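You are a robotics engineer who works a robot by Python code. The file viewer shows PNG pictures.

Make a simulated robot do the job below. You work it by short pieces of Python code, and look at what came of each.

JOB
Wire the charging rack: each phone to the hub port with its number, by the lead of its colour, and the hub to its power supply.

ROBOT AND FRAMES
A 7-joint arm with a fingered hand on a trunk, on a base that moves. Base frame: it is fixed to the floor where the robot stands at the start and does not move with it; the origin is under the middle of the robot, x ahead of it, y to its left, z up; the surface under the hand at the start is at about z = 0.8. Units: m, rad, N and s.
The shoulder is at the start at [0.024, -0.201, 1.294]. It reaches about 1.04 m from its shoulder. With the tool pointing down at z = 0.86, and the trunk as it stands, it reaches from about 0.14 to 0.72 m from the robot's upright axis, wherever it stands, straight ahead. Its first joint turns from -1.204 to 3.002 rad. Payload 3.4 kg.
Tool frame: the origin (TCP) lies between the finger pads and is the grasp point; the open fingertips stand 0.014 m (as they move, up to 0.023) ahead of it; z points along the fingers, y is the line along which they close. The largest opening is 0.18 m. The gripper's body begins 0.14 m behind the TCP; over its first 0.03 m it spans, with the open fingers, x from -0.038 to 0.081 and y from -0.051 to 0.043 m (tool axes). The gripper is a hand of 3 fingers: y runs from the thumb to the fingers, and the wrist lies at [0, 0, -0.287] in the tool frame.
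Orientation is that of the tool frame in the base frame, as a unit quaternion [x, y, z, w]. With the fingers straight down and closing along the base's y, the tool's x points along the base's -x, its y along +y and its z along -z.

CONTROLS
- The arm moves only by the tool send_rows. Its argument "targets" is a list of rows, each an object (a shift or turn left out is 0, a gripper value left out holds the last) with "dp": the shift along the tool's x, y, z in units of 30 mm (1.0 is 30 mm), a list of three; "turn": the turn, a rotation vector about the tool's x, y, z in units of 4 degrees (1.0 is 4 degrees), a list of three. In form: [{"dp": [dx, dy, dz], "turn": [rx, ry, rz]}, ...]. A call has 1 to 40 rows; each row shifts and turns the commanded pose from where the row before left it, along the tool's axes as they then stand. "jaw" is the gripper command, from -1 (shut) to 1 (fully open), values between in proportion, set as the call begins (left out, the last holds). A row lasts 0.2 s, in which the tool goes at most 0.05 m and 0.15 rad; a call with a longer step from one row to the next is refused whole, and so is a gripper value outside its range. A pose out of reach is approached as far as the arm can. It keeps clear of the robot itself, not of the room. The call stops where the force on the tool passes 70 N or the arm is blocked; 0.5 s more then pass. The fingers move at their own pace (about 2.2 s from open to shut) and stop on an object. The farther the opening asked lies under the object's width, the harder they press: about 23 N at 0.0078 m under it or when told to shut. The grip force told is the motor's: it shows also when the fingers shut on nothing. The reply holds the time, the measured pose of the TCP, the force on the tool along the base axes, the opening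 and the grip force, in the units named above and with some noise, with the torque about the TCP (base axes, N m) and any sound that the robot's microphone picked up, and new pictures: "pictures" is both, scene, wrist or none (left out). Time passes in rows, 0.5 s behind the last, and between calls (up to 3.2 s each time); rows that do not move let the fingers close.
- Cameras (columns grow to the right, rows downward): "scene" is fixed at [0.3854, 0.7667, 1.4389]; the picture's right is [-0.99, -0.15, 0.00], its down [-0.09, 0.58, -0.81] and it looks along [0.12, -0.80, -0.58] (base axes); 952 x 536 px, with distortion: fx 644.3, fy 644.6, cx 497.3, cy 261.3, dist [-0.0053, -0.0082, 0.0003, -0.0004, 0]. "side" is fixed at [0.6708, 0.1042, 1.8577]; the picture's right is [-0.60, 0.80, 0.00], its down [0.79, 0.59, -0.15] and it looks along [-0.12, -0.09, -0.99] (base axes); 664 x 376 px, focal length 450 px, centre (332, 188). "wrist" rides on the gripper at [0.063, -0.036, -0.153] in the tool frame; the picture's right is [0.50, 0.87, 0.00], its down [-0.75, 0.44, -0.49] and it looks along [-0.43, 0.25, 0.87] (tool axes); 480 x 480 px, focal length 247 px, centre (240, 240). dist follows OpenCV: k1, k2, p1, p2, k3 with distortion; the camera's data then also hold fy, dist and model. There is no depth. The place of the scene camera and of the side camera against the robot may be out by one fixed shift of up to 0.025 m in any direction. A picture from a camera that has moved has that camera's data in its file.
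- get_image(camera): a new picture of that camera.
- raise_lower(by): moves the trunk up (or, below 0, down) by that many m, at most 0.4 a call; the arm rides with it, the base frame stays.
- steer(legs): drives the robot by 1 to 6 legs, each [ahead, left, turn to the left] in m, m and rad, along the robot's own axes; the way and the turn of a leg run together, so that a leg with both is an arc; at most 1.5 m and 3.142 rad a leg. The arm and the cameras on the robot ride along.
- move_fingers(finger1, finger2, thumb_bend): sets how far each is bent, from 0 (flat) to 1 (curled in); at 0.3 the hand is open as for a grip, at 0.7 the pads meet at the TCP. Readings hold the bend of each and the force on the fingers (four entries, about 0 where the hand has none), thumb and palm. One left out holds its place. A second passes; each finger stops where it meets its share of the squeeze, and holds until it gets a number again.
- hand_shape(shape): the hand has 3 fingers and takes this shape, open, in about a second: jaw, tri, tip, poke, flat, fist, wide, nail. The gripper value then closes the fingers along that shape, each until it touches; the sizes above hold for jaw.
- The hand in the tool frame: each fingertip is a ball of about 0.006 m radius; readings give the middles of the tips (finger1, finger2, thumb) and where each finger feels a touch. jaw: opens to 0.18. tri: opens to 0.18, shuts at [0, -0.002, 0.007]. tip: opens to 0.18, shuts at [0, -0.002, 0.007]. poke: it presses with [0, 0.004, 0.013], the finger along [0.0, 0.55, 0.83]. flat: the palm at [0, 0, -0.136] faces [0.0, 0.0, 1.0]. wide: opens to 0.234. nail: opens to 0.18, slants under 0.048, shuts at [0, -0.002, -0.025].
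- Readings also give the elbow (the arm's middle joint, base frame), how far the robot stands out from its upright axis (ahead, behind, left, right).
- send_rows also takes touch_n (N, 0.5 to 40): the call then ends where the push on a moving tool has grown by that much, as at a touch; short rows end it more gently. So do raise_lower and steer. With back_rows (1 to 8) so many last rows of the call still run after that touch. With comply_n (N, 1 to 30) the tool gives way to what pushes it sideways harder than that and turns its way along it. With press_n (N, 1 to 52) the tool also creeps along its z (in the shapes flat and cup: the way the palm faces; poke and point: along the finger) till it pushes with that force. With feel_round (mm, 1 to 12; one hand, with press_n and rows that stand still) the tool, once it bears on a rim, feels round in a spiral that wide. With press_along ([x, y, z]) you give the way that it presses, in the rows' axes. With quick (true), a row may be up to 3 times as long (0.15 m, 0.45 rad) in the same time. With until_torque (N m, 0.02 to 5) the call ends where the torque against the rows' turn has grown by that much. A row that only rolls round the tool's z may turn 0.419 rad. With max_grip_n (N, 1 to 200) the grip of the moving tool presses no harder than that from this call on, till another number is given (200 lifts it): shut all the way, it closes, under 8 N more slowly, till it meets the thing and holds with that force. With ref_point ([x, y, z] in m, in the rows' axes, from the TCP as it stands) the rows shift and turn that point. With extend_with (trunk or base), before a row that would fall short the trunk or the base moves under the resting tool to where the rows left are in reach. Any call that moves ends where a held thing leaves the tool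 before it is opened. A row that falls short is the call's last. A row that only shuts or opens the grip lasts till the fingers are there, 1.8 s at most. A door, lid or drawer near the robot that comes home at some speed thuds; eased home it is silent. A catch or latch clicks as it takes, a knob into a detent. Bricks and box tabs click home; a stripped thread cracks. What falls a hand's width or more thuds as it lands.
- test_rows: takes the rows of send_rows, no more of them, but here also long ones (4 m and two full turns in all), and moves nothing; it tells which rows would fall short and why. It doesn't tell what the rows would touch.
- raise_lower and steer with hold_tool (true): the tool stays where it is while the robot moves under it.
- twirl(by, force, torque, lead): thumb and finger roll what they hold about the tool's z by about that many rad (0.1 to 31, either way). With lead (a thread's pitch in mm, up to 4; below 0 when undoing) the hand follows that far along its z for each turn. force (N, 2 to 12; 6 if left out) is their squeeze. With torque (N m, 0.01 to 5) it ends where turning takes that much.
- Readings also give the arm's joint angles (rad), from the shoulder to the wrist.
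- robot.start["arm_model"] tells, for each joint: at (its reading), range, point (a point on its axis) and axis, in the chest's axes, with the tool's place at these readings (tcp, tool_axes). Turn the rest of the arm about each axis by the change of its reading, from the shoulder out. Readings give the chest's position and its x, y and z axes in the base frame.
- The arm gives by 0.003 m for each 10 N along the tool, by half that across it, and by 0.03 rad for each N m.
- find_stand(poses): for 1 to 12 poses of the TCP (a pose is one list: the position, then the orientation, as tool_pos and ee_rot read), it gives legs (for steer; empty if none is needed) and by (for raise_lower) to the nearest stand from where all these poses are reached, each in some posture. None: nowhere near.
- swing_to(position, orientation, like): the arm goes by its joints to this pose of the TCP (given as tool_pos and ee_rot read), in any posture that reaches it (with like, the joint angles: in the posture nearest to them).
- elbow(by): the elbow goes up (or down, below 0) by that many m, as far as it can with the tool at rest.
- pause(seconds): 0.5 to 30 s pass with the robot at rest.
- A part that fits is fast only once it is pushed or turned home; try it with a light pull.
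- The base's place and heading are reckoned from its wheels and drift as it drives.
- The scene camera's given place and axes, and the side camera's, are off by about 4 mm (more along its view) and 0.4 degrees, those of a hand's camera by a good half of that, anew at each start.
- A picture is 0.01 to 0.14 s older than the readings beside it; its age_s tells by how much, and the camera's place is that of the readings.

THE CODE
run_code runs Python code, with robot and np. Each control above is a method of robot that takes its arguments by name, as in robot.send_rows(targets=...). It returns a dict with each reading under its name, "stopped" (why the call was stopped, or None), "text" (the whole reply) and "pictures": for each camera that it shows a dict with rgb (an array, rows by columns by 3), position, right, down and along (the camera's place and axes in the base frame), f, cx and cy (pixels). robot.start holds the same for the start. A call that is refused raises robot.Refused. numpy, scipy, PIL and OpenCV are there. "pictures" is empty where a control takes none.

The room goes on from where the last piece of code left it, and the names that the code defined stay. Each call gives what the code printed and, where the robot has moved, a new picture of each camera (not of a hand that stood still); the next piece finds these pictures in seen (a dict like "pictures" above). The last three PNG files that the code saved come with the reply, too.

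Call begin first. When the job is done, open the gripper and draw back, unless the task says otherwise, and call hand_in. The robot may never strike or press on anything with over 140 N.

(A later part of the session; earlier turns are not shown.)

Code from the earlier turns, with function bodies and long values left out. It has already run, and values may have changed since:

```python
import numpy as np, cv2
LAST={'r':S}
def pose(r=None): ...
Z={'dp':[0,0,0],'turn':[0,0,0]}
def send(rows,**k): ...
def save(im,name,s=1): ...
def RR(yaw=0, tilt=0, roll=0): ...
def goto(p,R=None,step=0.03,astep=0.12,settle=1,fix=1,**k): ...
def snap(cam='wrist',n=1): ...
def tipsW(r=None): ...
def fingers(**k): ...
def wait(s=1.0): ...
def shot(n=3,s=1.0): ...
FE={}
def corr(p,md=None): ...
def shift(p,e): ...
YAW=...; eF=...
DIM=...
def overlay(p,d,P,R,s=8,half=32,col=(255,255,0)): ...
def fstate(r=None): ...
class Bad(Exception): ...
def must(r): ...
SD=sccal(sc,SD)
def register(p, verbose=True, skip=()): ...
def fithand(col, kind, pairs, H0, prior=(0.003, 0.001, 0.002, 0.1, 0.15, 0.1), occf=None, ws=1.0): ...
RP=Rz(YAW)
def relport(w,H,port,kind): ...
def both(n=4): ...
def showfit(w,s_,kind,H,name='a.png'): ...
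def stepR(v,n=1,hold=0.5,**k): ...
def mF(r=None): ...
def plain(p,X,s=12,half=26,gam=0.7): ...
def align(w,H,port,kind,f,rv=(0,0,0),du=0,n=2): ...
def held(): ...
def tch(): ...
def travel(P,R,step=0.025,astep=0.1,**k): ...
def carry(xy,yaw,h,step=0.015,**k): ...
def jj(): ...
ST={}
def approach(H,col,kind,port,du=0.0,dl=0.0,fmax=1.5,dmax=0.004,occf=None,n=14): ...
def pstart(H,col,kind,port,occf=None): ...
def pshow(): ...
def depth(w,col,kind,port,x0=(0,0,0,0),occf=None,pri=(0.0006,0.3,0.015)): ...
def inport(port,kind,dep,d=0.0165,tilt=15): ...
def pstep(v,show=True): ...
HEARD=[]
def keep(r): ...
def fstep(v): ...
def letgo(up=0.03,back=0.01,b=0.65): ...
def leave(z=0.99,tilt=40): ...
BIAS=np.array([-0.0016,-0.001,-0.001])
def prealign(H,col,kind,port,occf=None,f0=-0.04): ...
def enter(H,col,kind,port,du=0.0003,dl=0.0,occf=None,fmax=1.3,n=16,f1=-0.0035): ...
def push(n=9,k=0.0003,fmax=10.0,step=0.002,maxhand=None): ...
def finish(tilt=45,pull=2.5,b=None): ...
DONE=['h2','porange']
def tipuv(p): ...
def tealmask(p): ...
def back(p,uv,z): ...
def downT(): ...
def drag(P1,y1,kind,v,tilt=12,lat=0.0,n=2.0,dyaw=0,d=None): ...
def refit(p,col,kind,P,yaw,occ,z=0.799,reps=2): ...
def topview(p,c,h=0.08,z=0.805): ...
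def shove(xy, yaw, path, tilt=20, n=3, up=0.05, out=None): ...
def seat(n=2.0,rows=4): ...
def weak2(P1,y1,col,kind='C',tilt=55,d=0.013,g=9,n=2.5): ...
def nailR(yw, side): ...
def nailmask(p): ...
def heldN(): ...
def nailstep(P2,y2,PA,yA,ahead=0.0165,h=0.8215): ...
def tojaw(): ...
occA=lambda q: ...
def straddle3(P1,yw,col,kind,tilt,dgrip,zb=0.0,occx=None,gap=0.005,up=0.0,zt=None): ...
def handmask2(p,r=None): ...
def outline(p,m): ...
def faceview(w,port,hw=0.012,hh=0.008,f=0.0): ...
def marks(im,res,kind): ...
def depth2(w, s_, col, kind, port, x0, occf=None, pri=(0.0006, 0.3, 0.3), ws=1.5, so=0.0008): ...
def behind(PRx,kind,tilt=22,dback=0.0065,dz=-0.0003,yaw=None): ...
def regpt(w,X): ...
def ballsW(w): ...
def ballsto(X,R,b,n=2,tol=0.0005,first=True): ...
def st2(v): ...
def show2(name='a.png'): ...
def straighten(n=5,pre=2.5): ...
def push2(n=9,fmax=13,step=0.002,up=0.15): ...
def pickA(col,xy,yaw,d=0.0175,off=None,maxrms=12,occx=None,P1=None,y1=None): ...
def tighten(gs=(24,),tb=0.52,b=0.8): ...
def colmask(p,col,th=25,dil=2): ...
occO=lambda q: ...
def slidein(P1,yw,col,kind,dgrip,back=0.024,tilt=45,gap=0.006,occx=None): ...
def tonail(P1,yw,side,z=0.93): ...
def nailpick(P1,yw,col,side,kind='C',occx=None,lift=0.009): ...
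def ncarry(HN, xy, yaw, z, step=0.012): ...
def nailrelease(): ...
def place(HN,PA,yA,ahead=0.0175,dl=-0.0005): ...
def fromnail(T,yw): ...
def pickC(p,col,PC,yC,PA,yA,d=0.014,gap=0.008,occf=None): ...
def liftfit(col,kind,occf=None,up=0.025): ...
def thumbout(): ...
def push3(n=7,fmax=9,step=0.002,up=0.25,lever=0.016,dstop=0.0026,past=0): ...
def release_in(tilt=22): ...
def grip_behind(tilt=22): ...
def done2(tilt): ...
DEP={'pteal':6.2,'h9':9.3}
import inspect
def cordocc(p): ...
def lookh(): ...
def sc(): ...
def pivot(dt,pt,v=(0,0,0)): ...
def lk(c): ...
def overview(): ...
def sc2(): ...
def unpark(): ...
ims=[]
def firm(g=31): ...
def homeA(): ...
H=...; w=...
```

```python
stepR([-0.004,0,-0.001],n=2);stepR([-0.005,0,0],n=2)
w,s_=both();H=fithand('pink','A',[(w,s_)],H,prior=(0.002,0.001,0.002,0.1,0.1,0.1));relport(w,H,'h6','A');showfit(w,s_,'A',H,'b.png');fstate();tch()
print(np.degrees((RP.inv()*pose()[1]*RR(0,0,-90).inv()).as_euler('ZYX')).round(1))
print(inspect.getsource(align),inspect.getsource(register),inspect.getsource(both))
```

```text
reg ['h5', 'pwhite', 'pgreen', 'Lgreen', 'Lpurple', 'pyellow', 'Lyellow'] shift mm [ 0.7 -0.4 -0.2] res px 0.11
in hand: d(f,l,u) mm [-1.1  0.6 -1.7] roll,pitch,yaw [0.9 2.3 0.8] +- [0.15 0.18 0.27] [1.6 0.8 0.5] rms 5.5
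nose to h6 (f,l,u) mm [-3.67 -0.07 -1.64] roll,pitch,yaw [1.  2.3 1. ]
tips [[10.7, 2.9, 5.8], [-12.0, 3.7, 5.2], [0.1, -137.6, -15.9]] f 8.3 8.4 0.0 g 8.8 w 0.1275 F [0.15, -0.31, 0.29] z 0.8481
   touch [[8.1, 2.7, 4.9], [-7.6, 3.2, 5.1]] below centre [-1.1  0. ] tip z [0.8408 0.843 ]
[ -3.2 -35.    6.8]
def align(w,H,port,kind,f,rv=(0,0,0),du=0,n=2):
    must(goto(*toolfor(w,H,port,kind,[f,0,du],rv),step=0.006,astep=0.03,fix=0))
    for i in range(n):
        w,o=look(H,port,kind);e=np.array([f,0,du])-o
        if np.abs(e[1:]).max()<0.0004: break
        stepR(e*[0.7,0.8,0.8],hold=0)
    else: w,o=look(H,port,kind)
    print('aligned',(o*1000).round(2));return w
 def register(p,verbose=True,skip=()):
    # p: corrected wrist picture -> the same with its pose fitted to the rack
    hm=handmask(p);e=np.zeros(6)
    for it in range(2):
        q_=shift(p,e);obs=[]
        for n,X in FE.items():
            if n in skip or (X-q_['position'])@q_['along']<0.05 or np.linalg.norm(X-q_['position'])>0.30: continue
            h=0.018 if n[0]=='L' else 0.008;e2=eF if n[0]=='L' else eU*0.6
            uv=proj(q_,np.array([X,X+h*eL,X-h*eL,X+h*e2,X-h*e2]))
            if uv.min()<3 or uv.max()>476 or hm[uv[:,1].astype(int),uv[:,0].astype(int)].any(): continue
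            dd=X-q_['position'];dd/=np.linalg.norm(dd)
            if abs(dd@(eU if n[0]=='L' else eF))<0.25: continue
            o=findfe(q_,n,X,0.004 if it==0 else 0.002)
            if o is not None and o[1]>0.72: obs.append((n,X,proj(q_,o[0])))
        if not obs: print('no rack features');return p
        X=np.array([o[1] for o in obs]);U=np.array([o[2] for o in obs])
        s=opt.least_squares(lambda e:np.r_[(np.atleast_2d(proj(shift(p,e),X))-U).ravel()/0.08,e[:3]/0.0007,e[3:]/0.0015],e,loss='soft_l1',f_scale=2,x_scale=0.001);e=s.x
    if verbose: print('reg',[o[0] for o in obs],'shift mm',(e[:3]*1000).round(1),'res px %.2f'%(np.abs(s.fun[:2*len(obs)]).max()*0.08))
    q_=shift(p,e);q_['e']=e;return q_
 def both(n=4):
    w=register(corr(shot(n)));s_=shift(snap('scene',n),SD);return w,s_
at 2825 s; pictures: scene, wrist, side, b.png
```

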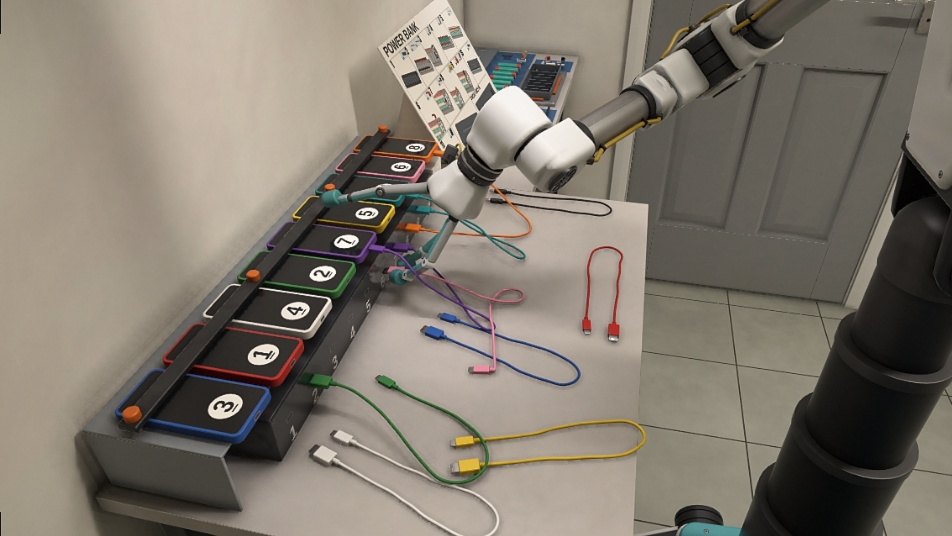

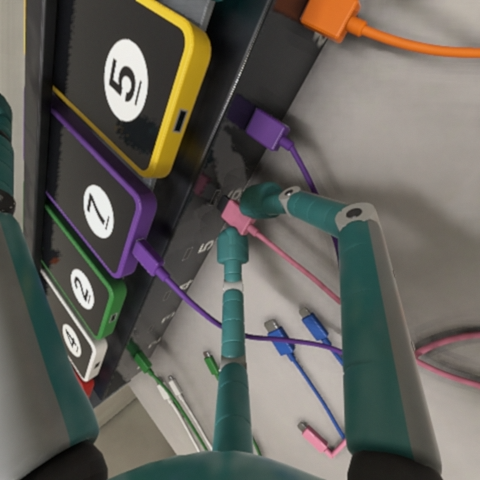

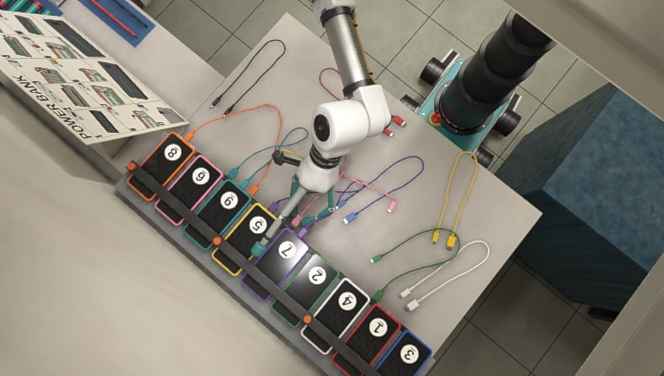

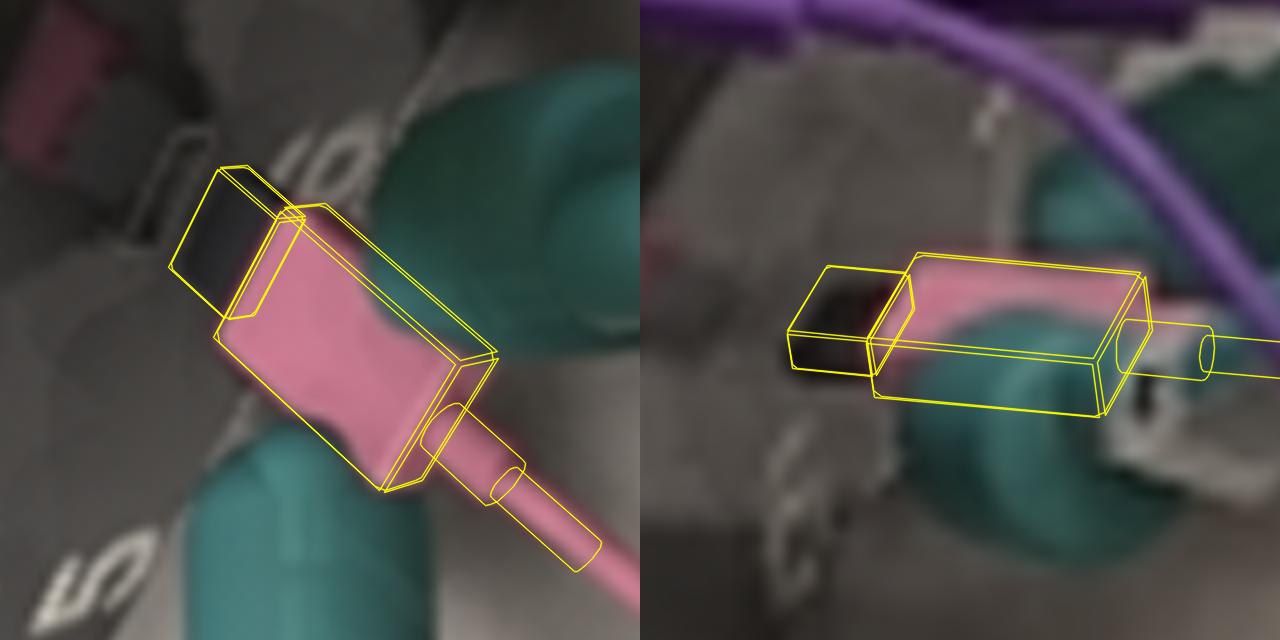

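```python
try:
    w=align(w,H,'h6','A',-0.006)
    o0,x,F=enter(H,'pink','A','h6',du=0.0003)
    o0,x,F=push(n=3,k=0.0003,fmax=4,step=0.0017)
    w,s_=both();showfit(w,s_,'A',H,'b.png')
except Bad as e: print('BAD',e)
```

```text
aligned [-6.5  -0.38  0.23]
aligned [-3.95  0.01  0.07]
   [-2.3  0.3 -0.1] [-0.2 -0.1 -0.5]
   [-2.3  0.3 -0.2] [-0.2 -0.1 -0.2]
   [-1.4  0.5  0.4] [-0.  -0.3 -0.1]
   [ 0.2 -0.2  0.2] [-0.9  0.2 -0.1]
   [ 0.6 -0.1  1.1] [-1.2 -0.2 -0.2]
   [ 1.5  0.  -0.1] [-2.5 -0.1  0. ]
hand [ 1.5  0.  -0.1] depth 1.3 side 0.4 pitch -1 yaw 1 rms 5 F [-2.5 -0.1  0.3] ff [8.6, 8.5]  
hand [2.7 0.2 1.6] depth 2.5 side 0.4 pitch -0 yaw -1 rms 5 F [-3.6 -0.5  0.6] ff [8.8, 8.6]  
hand [ 3.3 -0.1  1.5] depth 2.6 side 0.5 pitch 0 yaw 0 rms 5 F [-4.5 -0.1  0.5] ff [9.1, 9.0]  
reg ['h5', 'pwhite', 'pgreen', 'Lgreen', 'Lpurple', 'pyellow', 'Lyellow'] shift mm [ 0.2  0.4 -0.3] res px 0.13
at 2846 s; pictures: scene, wrist, side, a.png, b.png
```

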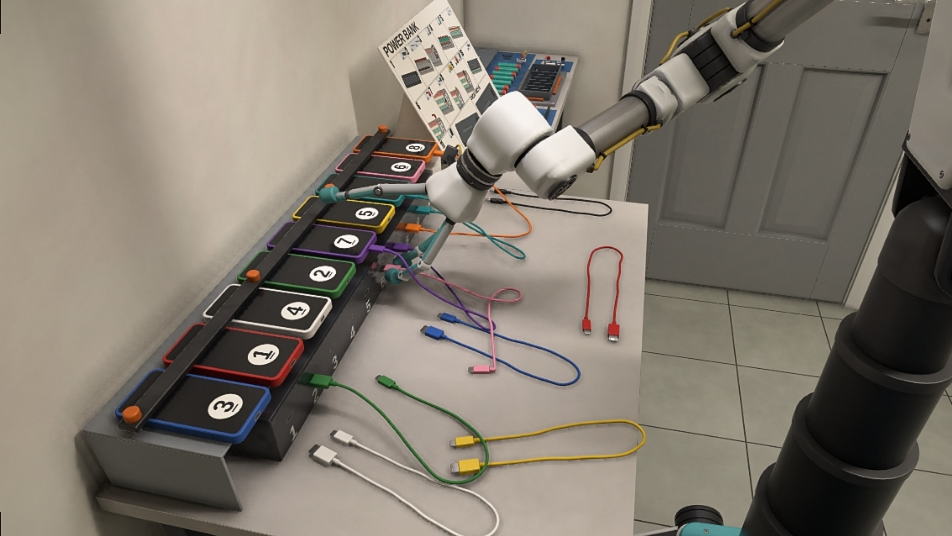

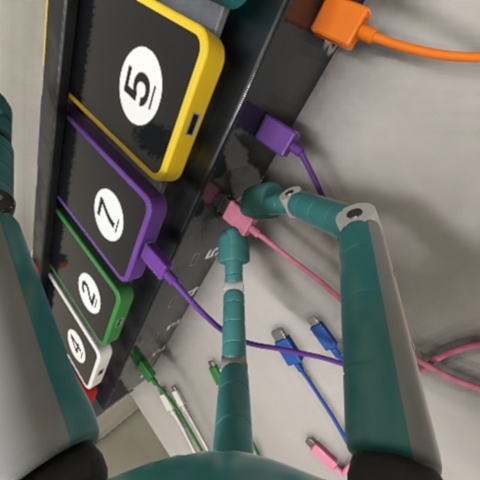

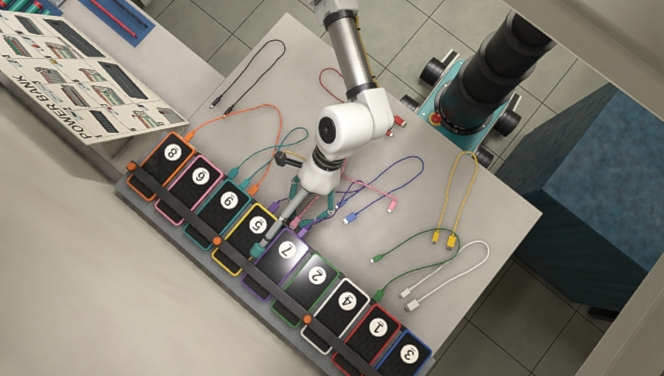

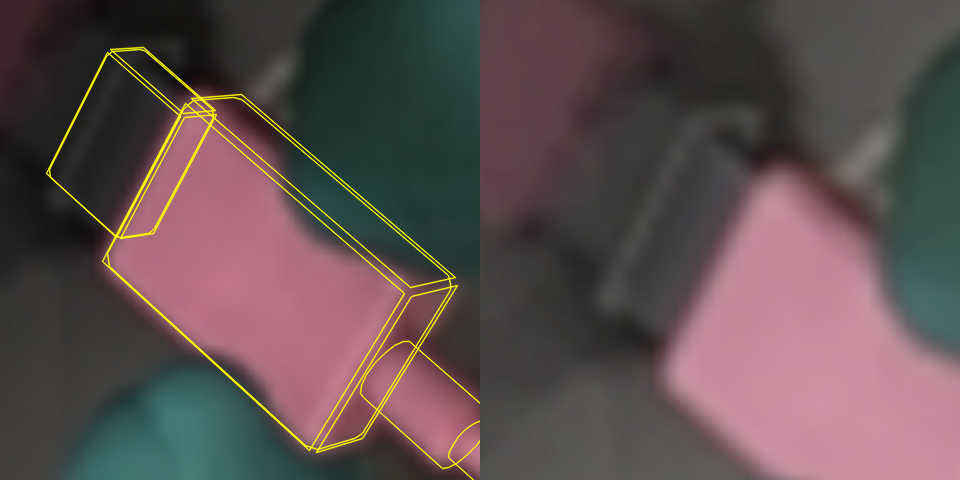

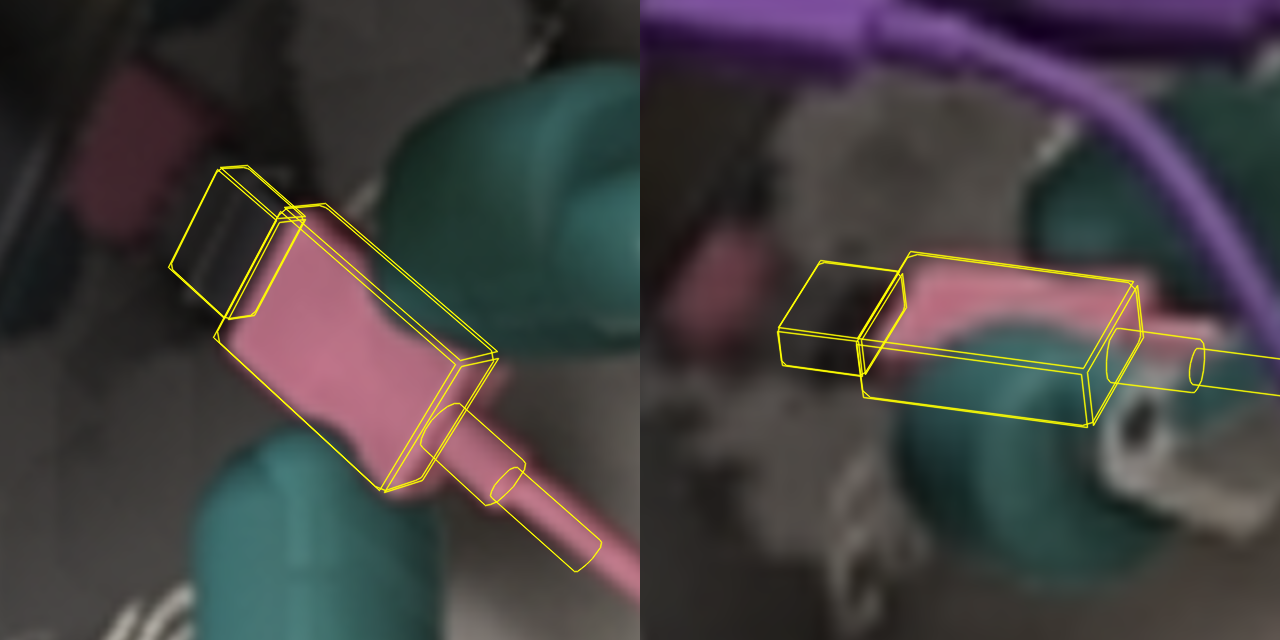

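```python
try:
    firm();homeA()
except Bad as e: print('BAD',e)
fstate()
```

```text
tips [[11.3, 1.9, 4.6], [-11.2, 3.1, 3.9], [0.1, -137.6, -15.9]] f 9.5 9.4 0.1 g 9.9 w 0.1269 F [-5.05, 0.24, 1.14] z 0.8515
hand [ 4.5 -0.5  1.5] depth 4.1 side 0.5 pitch -1 yaw 1 rms 5 F [-7.2 -0.7  0.9] ff [9.9, 9.9]  
hand [ 6.5 -0.   2.3] depth 5.2 side 0.6 pitch 1 yaw -0 rms 5 F [-7.7 -1.   1.2] ff [10.3, 9.6]  
hand [ 7.6 -0.1  2.1] depth 5.7 side 0.6 pitch 1 yaw 0 rms 5 F [-7.9 -1.   1.1] ff [9.9, 10.0]  
hand [9.6 0.6 1.4] depth 6.7 side 0.5 pitch 1 yaw -0 rms 5 F [-8.4 -1.4  0.4] ff [10.5, 9.7]  
   HEARD snap at 2853.7
hand [11.7  0.4  2.4] depth 8.3 side 0.5 pitch 1 yaw -1 rms 5 F [-8.  -0.7  0.3] ff [10.2, 9.9] {'heard': 'snap'} 
hand [12.7  0.3  2.4] depth 8.7 side 0.4 pitch 2 yaw -1 rms 5 F [-9.3 -0.5  0.2] ff [10.2, 10.5]  
hand [14.4  0.4  2.5] depth 8.8 side 0.5 pitch 2 yaw -1 rms 5 F [-10.6   0.1   0.6] ff [10.2, 10.7]  
hand [16.   0.4  2.4] depth 8.9 side 0.4 pitch 2 yaw -1 rms 6 F [-10.8   0.1   0.5] ff [10.4, 10.8]  
hand [17.2  0.4  3.1] depth 9.0 side 0.3 pitch 2 yaw -2 rms 5 F [-10.9   0.5  -0.3] ff [10.4, 10.8]  
[(2853.7, 'snap')]
tips [[11.1, 3.4, 3.6], [-12.4, 6.0, 5.2], [0.1, -137.6, -15.9]] f 10.4 10.8 0.1 g 10.5 w 0.1285 F [-10.94, 1.11, -0.07] z 0.8526
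at 2859 s; pictures: scene, wrist, side, a.png
```

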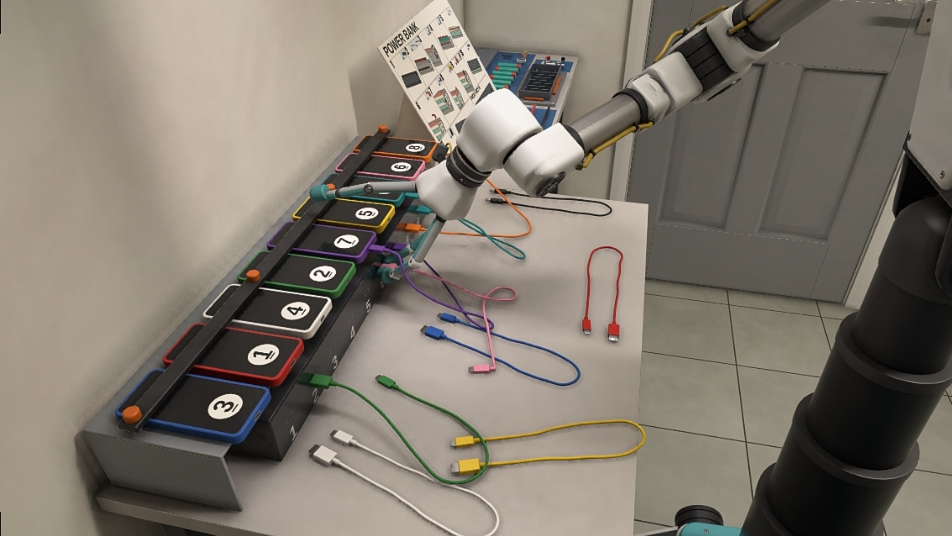

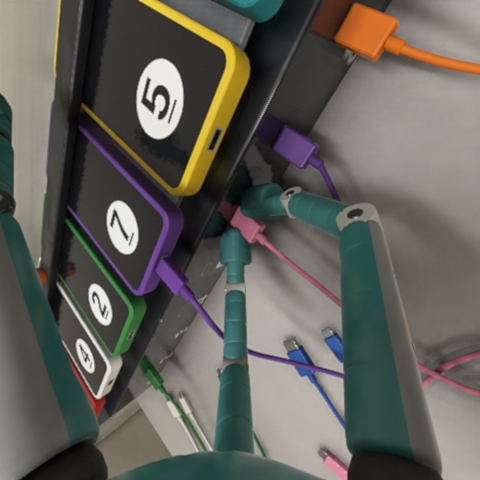

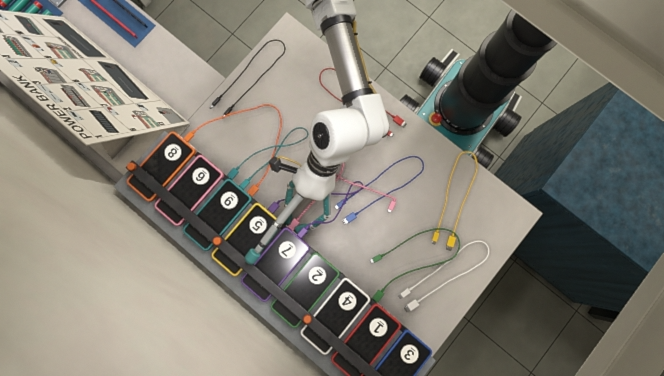

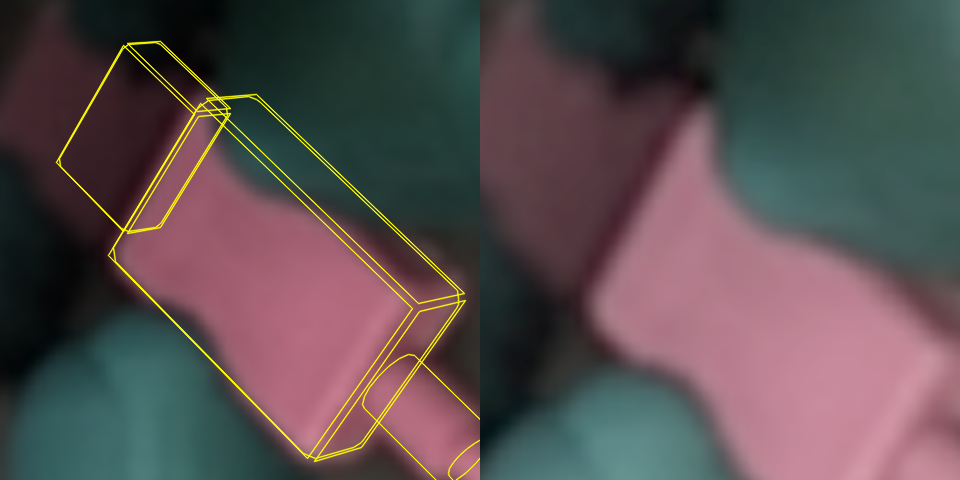

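```python
def pulltest(tilt=45,pull=2.0):
    t=np.tan(np.radians(tilt))*0.45
    F=mF(wait(0.5))-ST['F0'];trim=lambda F:np.array([0,np.clip(0.0004*F[1],-0.0008,0.0008),np.clip(0.0003*F[2],-0.0008,0.0008)])
    for i in range(10):
        s=0.003 if F[0]<-2 else 0.0013;F=fstep(np.array([-s,0,-s*t*0.6])+trim(F))
        if F[0]>pull: break
    if F[0]<pull: raise Bad('no hold')
    for i in range(7):
        F=fstep(np.array([0.0018,0,0.0018*t*0.6])+trim(F))
        if F[0]<-3.0: break
def record():
    x,F=st2([0,0,0]);DEP[ST['port']]=round(float(x[0])*1e3,1);show2()
    if ST['port'] not in DONE: DONE.append(ST['port'])
    print(DONE,DEP)
try:
    pulltest(35);letgo(up=0.016,back=0.03,b=0.63);record()
except Bad as e: print('BAD',e)
```

```text
  F [-7.6 -0.  -0.5] [9.4, 9.9]
  F [-4.3  0.3 -1. ] [9.0, 9.7]
  F [-1.4  0.4 -2.5] [8.7, 9.4]
  F [ 0.4 -0.1 -1.7] [9.0, 9.1]
  F [ 1.1  0.1 -1.4] [9.0, 9.2]
  F [ 3.1  0.6 -2.5] [8.7, 9.2]
  F [ 1.8 -0.9 -2.2] [9.8, 9.0]
  F [-2.1 -0.7 -2. ] [10.1, 9.3]
  F [-4.8 -0.  -0.4] [10.4, 10.4]
tips [[19.3, 11.0, 6.8], [-20.3, 11.0, 7.4], [0.1, -137.6, -15.9]] f 0.0 0.0 0.0 g 0.1 w 0.1369 F [-0.42, -0.02, -0.04] z 0.8501
balls [-44.   -1.4  15.5] depth 7.6 side 0.4 pitch 5 yaw 1 F [ 0.3  0.2 -0.1] [0.0, 0.1]
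['h2', 'porange', 'h8', 'pteal', 'h9', 'ppurple', 'h7', 'h6'] {'pteal': 6.2, 'h9': 9.3, 'ppurple': np.float64(6.2), 'h7': np.float64(9.2), 'h6': 7.6}
at 2876 s; pictures: scene, wrist, side, a.png
```

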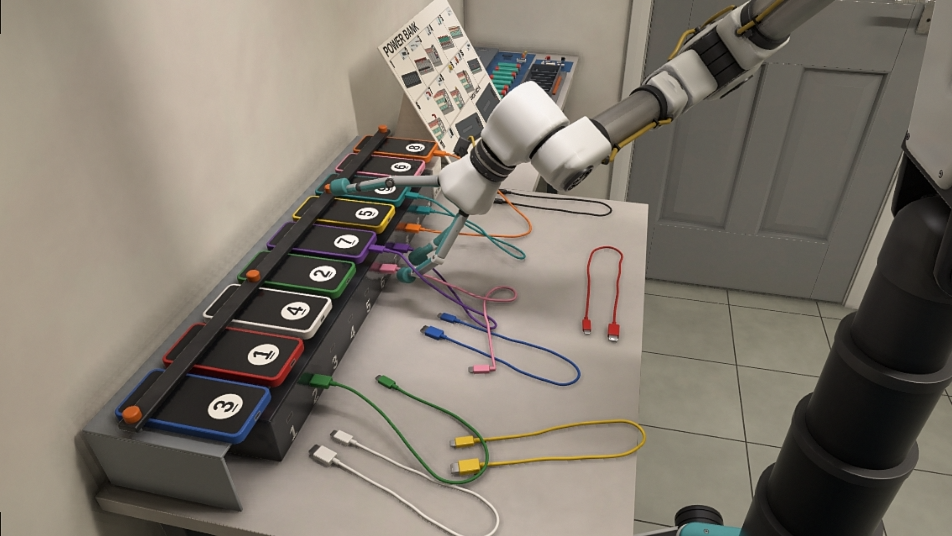

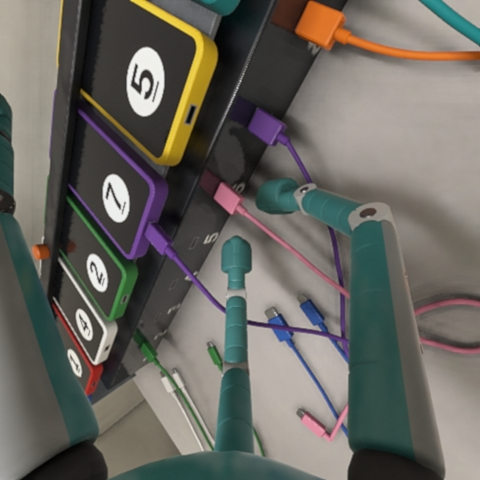

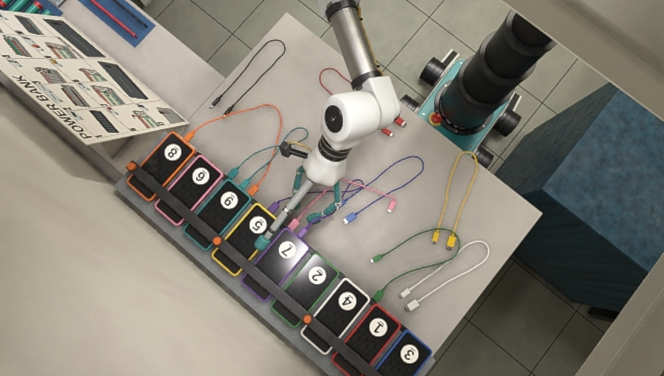

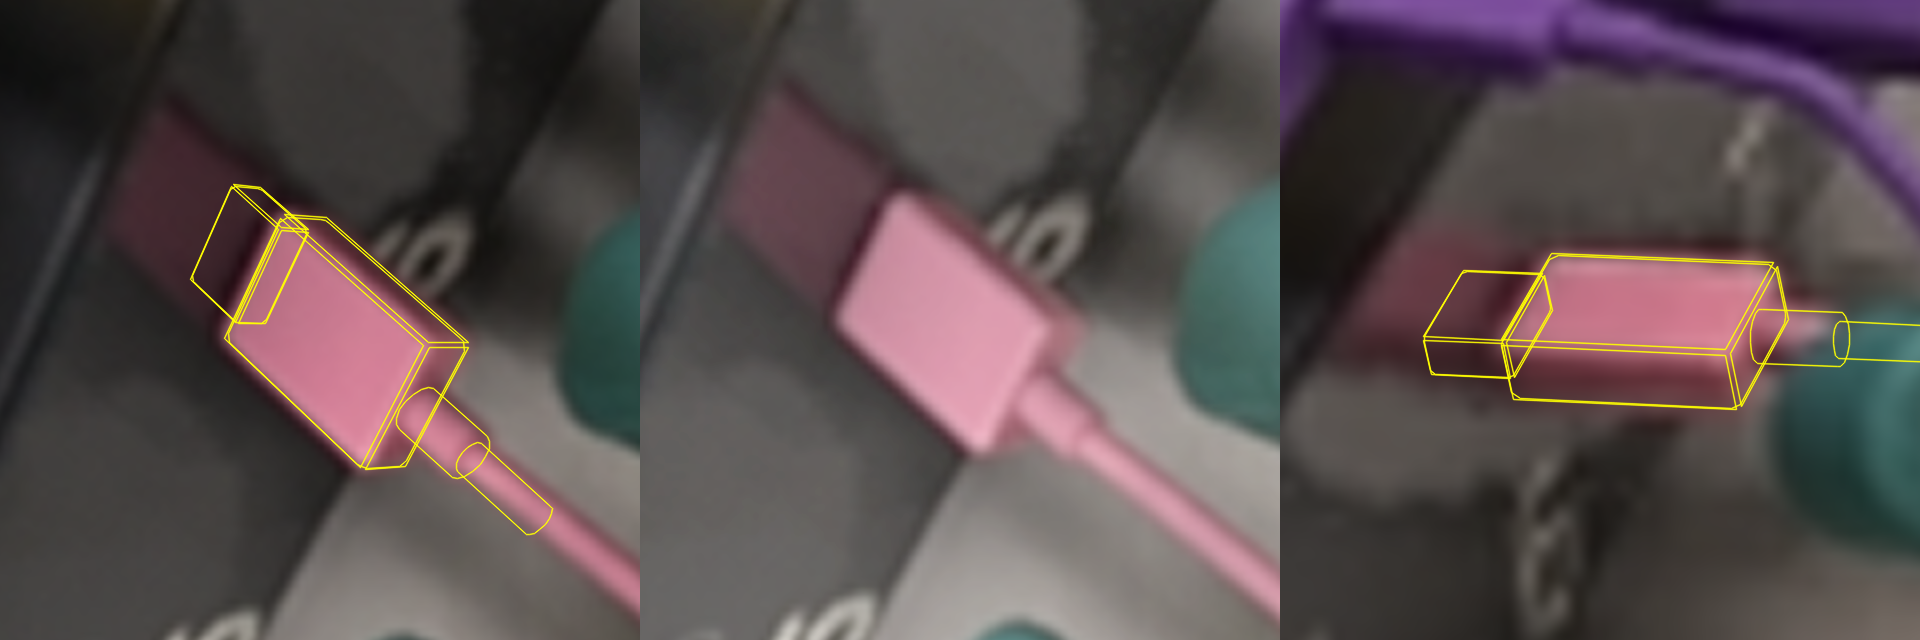

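```python
for i in range(2):
    w=register(corr(shot(4,0.6)));s_=shift(snap('scene',8),SD)
    x,PR=depth2(w,s_,'pink','A','h6',np.array([0.009,0,0,0]))
    x2,PR2=depth2(w,s_,'purple','A','h7',np.array([0.009,0,0,0]))
save(np.vstack([np.hstack([overlay(w,DIM['A'],FE[k]+0.0005*eF,RP,12,26),overlay(s_,DIM['A'],FE[k]+0.0005*eF,RP,24,13),plain(s_,FE[k]-0.008*eF,24,13)]) for k in('h6','h7')]),'a.png')
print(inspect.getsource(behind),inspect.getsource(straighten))
```

```text
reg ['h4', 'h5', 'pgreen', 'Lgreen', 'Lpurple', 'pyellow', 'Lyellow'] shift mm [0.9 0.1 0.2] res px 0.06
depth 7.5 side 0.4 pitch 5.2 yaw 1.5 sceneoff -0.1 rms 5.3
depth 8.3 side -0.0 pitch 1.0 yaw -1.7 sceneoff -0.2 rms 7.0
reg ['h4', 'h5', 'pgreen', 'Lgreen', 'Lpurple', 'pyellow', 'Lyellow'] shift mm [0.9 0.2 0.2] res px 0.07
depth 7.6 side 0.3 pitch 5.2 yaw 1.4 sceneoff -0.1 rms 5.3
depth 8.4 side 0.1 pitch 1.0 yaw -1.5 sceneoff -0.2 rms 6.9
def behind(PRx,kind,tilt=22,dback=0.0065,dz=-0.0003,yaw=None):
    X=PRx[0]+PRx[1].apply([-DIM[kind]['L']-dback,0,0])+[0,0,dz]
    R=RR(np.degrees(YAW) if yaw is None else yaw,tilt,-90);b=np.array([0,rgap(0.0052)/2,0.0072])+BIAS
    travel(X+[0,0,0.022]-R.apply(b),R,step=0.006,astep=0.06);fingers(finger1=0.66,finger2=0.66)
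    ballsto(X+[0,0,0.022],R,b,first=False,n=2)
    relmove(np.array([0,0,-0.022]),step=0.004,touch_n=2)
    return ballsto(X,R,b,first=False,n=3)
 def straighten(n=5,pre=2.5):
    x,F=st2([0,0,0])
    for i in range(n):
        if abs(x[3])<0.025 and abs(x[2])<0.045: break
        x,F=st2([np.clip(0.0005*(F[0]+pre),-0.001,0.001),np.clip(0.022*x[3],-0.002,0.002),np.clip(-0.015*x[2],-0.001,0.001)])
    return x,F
at 2877 s; pictures: scene, wrist, side, a.png
```

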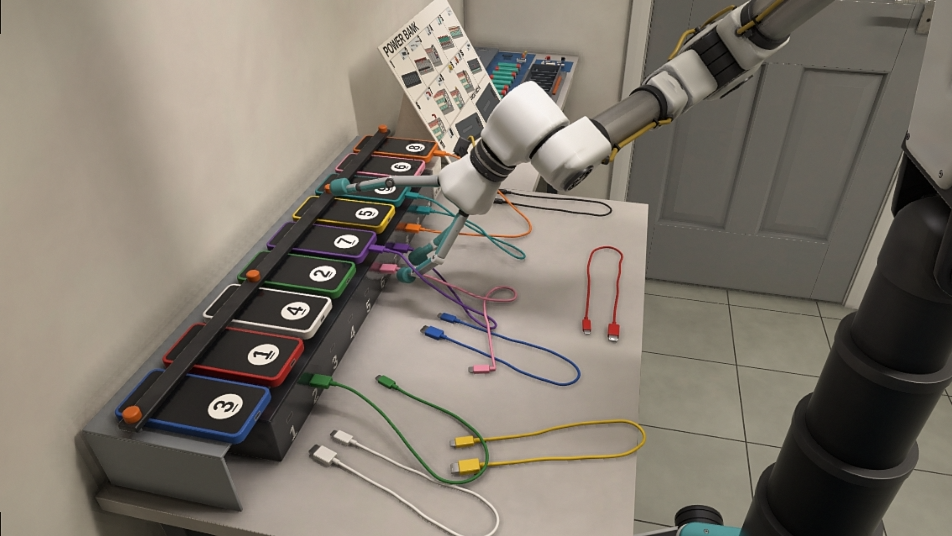

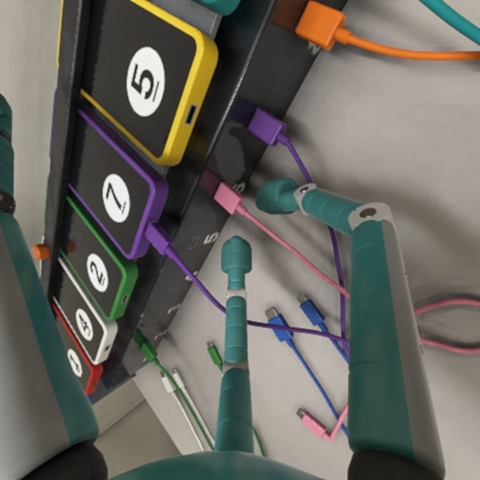

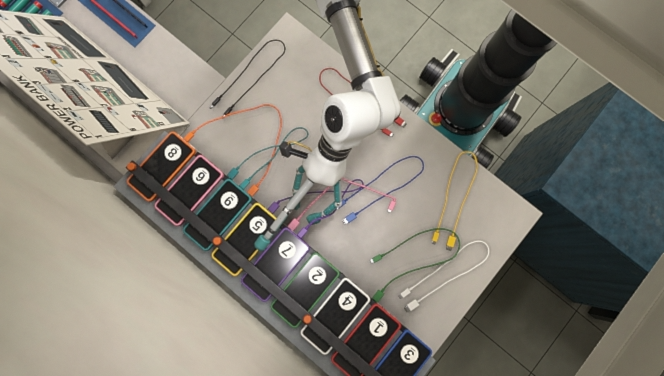

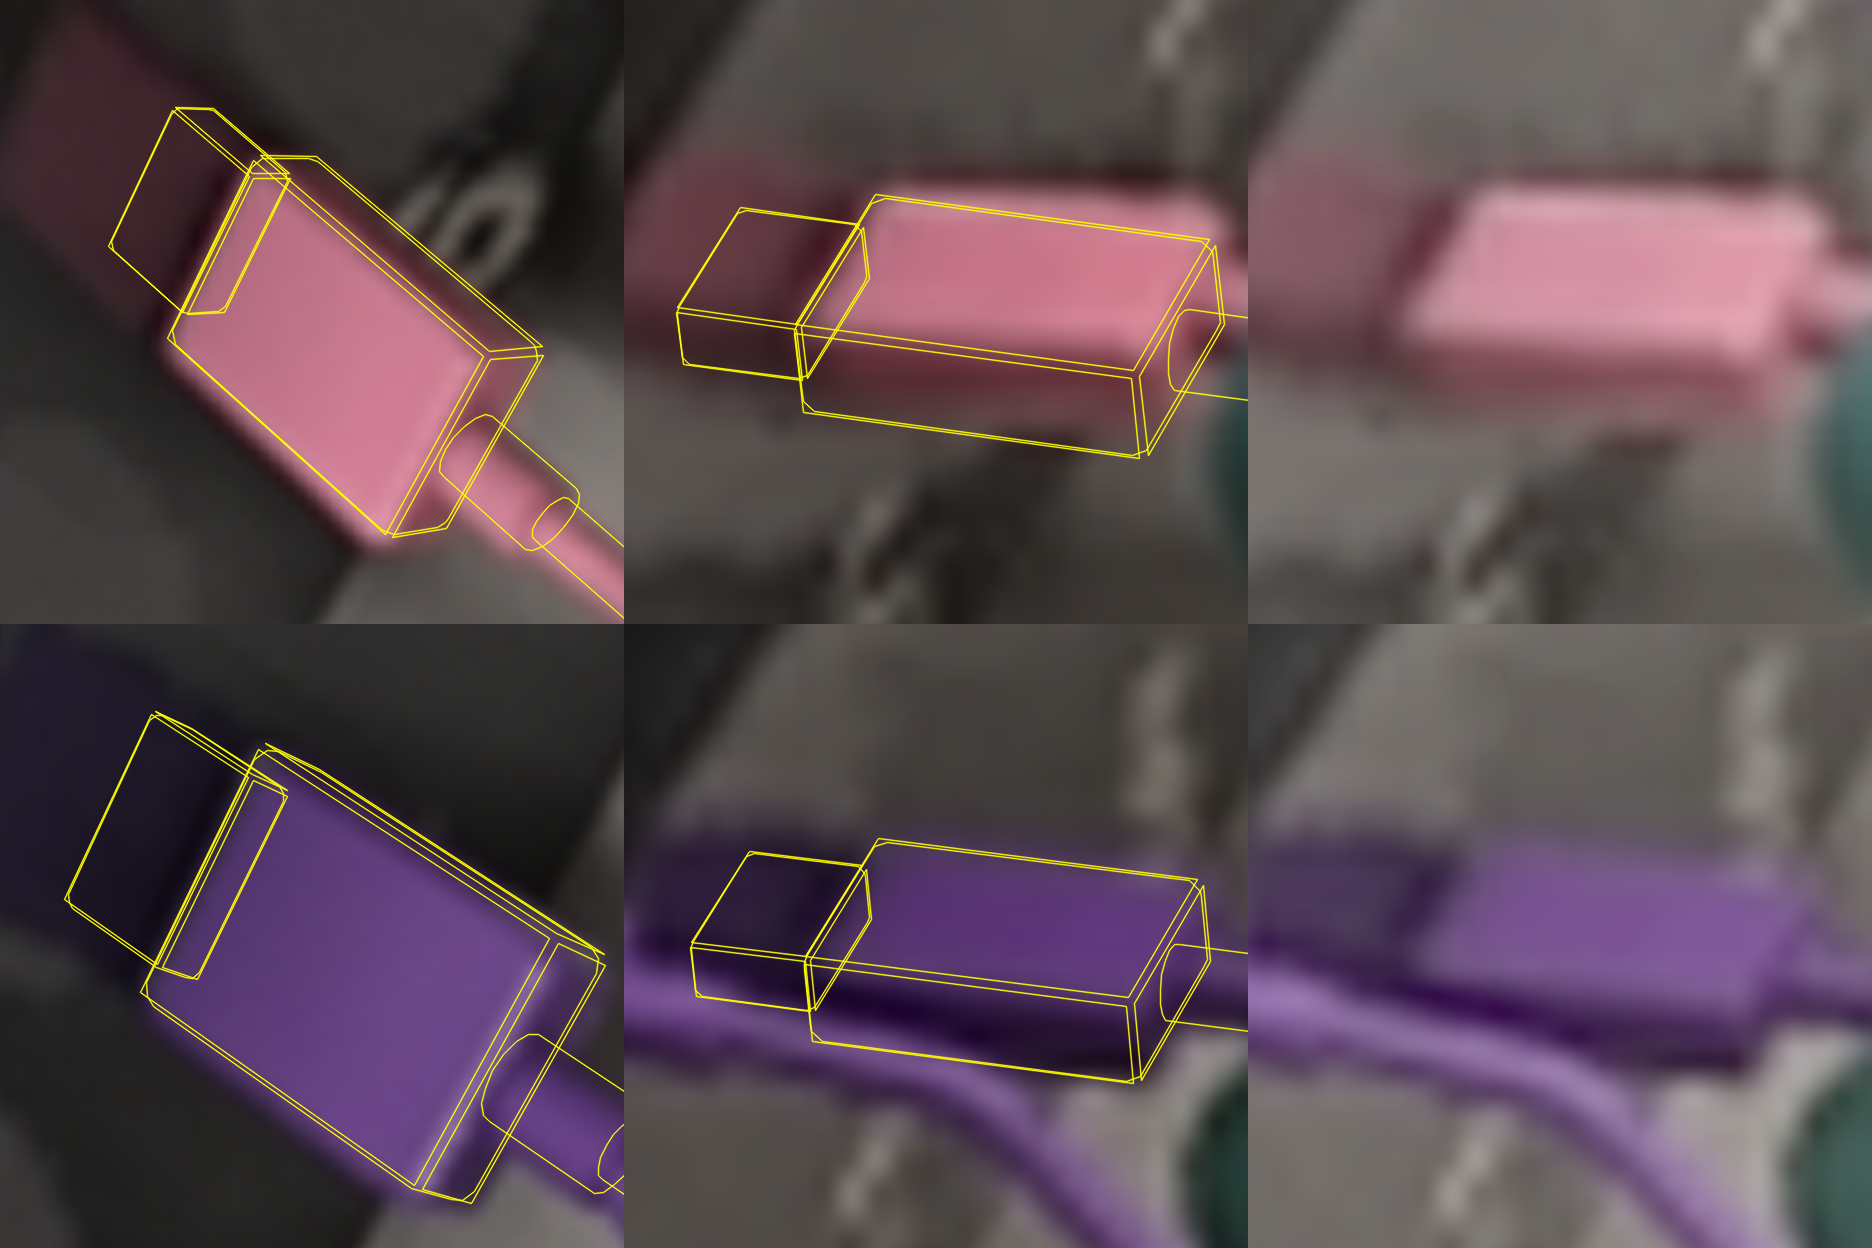

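```python
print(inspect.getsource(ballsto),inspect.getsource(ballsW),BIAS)
def repinch(PRx,kind,tilt=38,d=0.016):
    X=PRx[0]+PRx[1].apply([-d,0,0]);R=RR(np.degrees(YAW),tilt,-90);b=np.array([0,0.005,0.0062])+BIAS
    travel(X+RP.apply([-0.012,0,0.016])-R.apply(b),R,step=0.006,astep=0.05)
    must(goto(X+RP.apply([0,0,0.004])-R.apply(b),R,fix=0,step=0.004,touch_n=2))
    ballsto(X,R,b,first=False,n=3)
    ST.update(F0=mF(wait(1.0)),n0=len(HEARD))
    send([Z],max_grip_n=10);fingers(finger1=0.78,finger2=0.78);fingers(thumb_bend=0.0);fstate();tch()
    if min(LAST['r']['finger forces'][:2])<1.8: raise Bad('no pinch')
    return st2([0,0,0])
try:
    ST['x']=x;x,F=repinch(PR,'A');show2()
except Bad as e: print('BAD',e)
```

```text
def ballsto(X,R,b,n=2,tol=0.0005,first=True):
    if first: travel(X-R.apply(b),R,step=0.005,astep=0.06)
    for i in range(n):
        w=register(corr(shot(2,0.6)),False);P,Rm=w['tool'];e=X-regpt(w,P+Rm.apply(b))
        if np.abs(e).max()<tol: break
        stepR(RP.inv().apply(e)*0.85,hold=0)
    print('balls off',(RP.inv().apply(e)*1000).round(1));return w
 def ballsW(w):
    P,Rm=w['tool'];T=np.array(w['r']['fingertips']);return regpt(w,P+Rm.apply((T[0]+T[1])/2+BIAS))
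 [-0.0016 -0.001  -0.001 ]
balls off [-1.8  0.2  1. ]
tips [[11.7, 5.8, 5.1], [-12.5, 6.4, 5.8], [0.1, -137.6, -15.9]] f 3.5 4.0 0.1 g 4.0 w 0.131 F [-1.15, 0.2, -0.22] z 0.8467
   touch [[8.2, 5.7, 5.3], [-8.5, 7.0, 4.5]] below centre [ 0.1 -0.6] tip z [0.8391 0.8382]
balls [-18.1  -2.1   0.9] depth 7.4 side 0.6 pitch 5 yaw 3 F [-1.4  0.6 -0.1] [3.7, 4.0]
at 2888 s; pictures: scene, wrist, side, a.png
```

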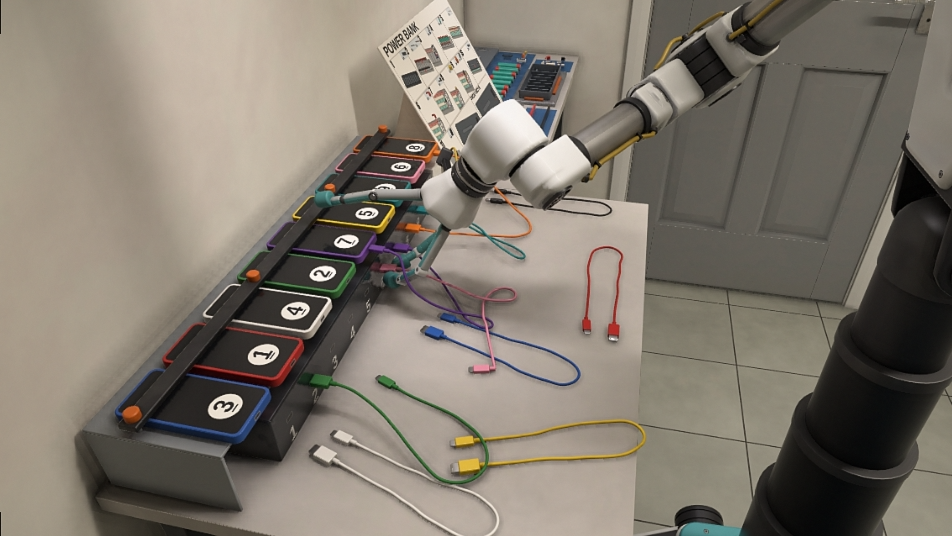

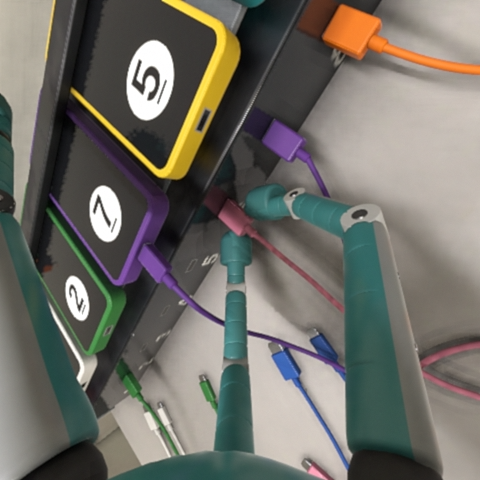

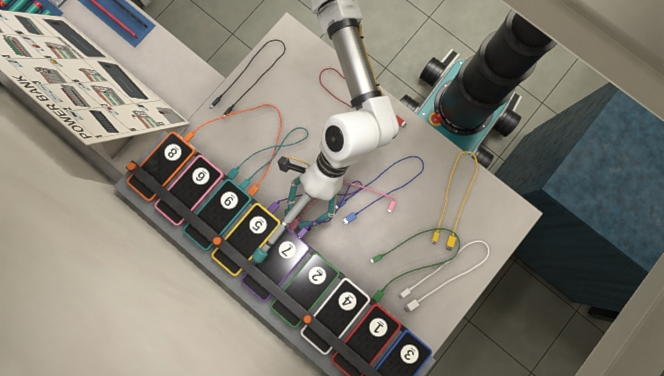

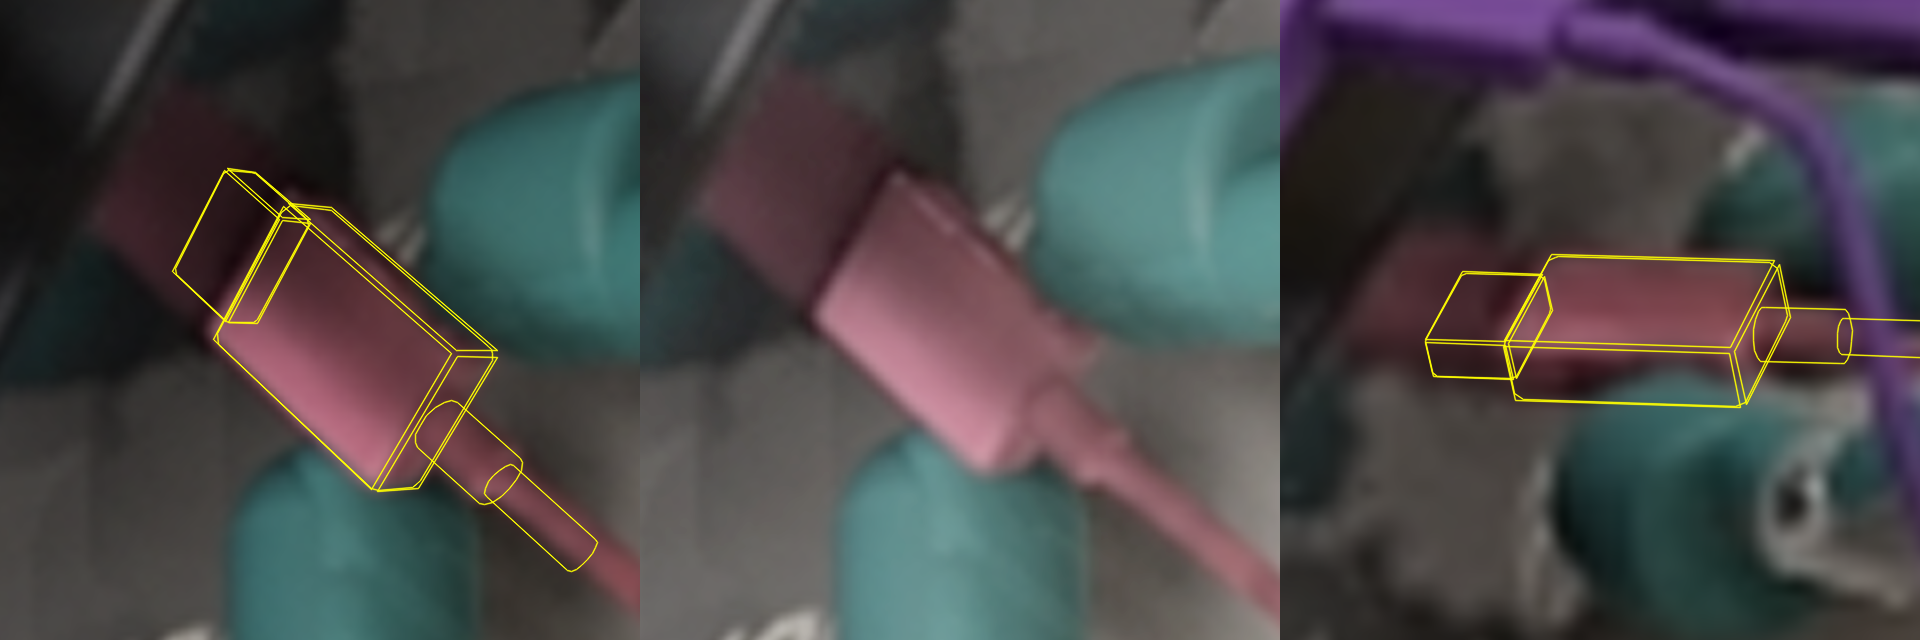

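```python
try:
    fingers(finger1=0.64,finger2=0.64);stepR([0,0.001,0.0035],n=2)
    ST.update(F0=mF(wait(1.0)),n0=len(HEARD))
    fingers(finger1=0.78,finger2=0.78);fingers(thumb_bend=0.0);fstate();tch()
    x,F=st2([0,0.0005,-0.001])
    send([Z],max_grip_n=22);fingers(finger1=0.8,finger2=0.8);fingers(thumb_bend=0.0);fstate()
    x,F=st2([0,0,-0.0015]);x,F=straighten(n=4);show2()
except Bad as e: print('BAD',e)
```

```text
tips [[12.3, 5.6, 6.4], [-12.5, 5.6, 5.4], [0.1, -137.6, -15.9]] f 4.1 4.1 0.0 g 4.4 w 0.1316 F [-2.12, 0.08, 0.32] z 0.8515
   touch [[7.8, 6.1, 6.0], [-8.3, 5.6, 5.8]] below centre [0.  0.3] tip z [0.843  0.8438]
balls [-17.9   1.1   5.4] depth 6.4 side 0.3 pitch 8 yaw 0 F [-1.3  0.2 -0.1] [4.1, 4.1]
tips [[12.1, 3.7, 4.4], [-11.7, 4.5, 5.2], [0.1, -137.6, -15.9]] f 7.9 7.8 0.1 g 7.7 w 0.1291 F [-2.74, -0.07, 0.0] z 0.8499
balls [-18.1   1.    6.3] depth 6.8 side 0.4 pitch 8 yaw 0 F [-2.4 -0.1 -0. ] [8.2, 8.0]
balls [-18.2   1.1   6.3] depth 6.8 side 0.3 pitch 8 yaw -0 F [-3.  -0.2  0.4] [8.2, 8.0]
balls [-18.    0.5   6.8] depth 6.8 side 0.3 pitch 7 yaw 0 F [-2.8 -0.2 -0. ] [8.2, 8.0]
balls [-16.7   0.9   6.2] depth 6.4 side 0.3 pitch 7 yaw -0 F [-2.7 -0.2 -0. ] [8.3, 8.0]
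balls [-17.2   1.9   3.8] depth 6.3 side 0.4 pitch 5 yaw 0 F [-3.4  0.4 -0.2] [8.2, 8.5]
balls [-16.6   0.6   4.6] depth 7.2 side 0.5 pitch 3 yaw 1 F [-3.2  0.   0.4] [8.2, 8.1]
at 2905 s; pictures: scene, wrist, side, a.png
```

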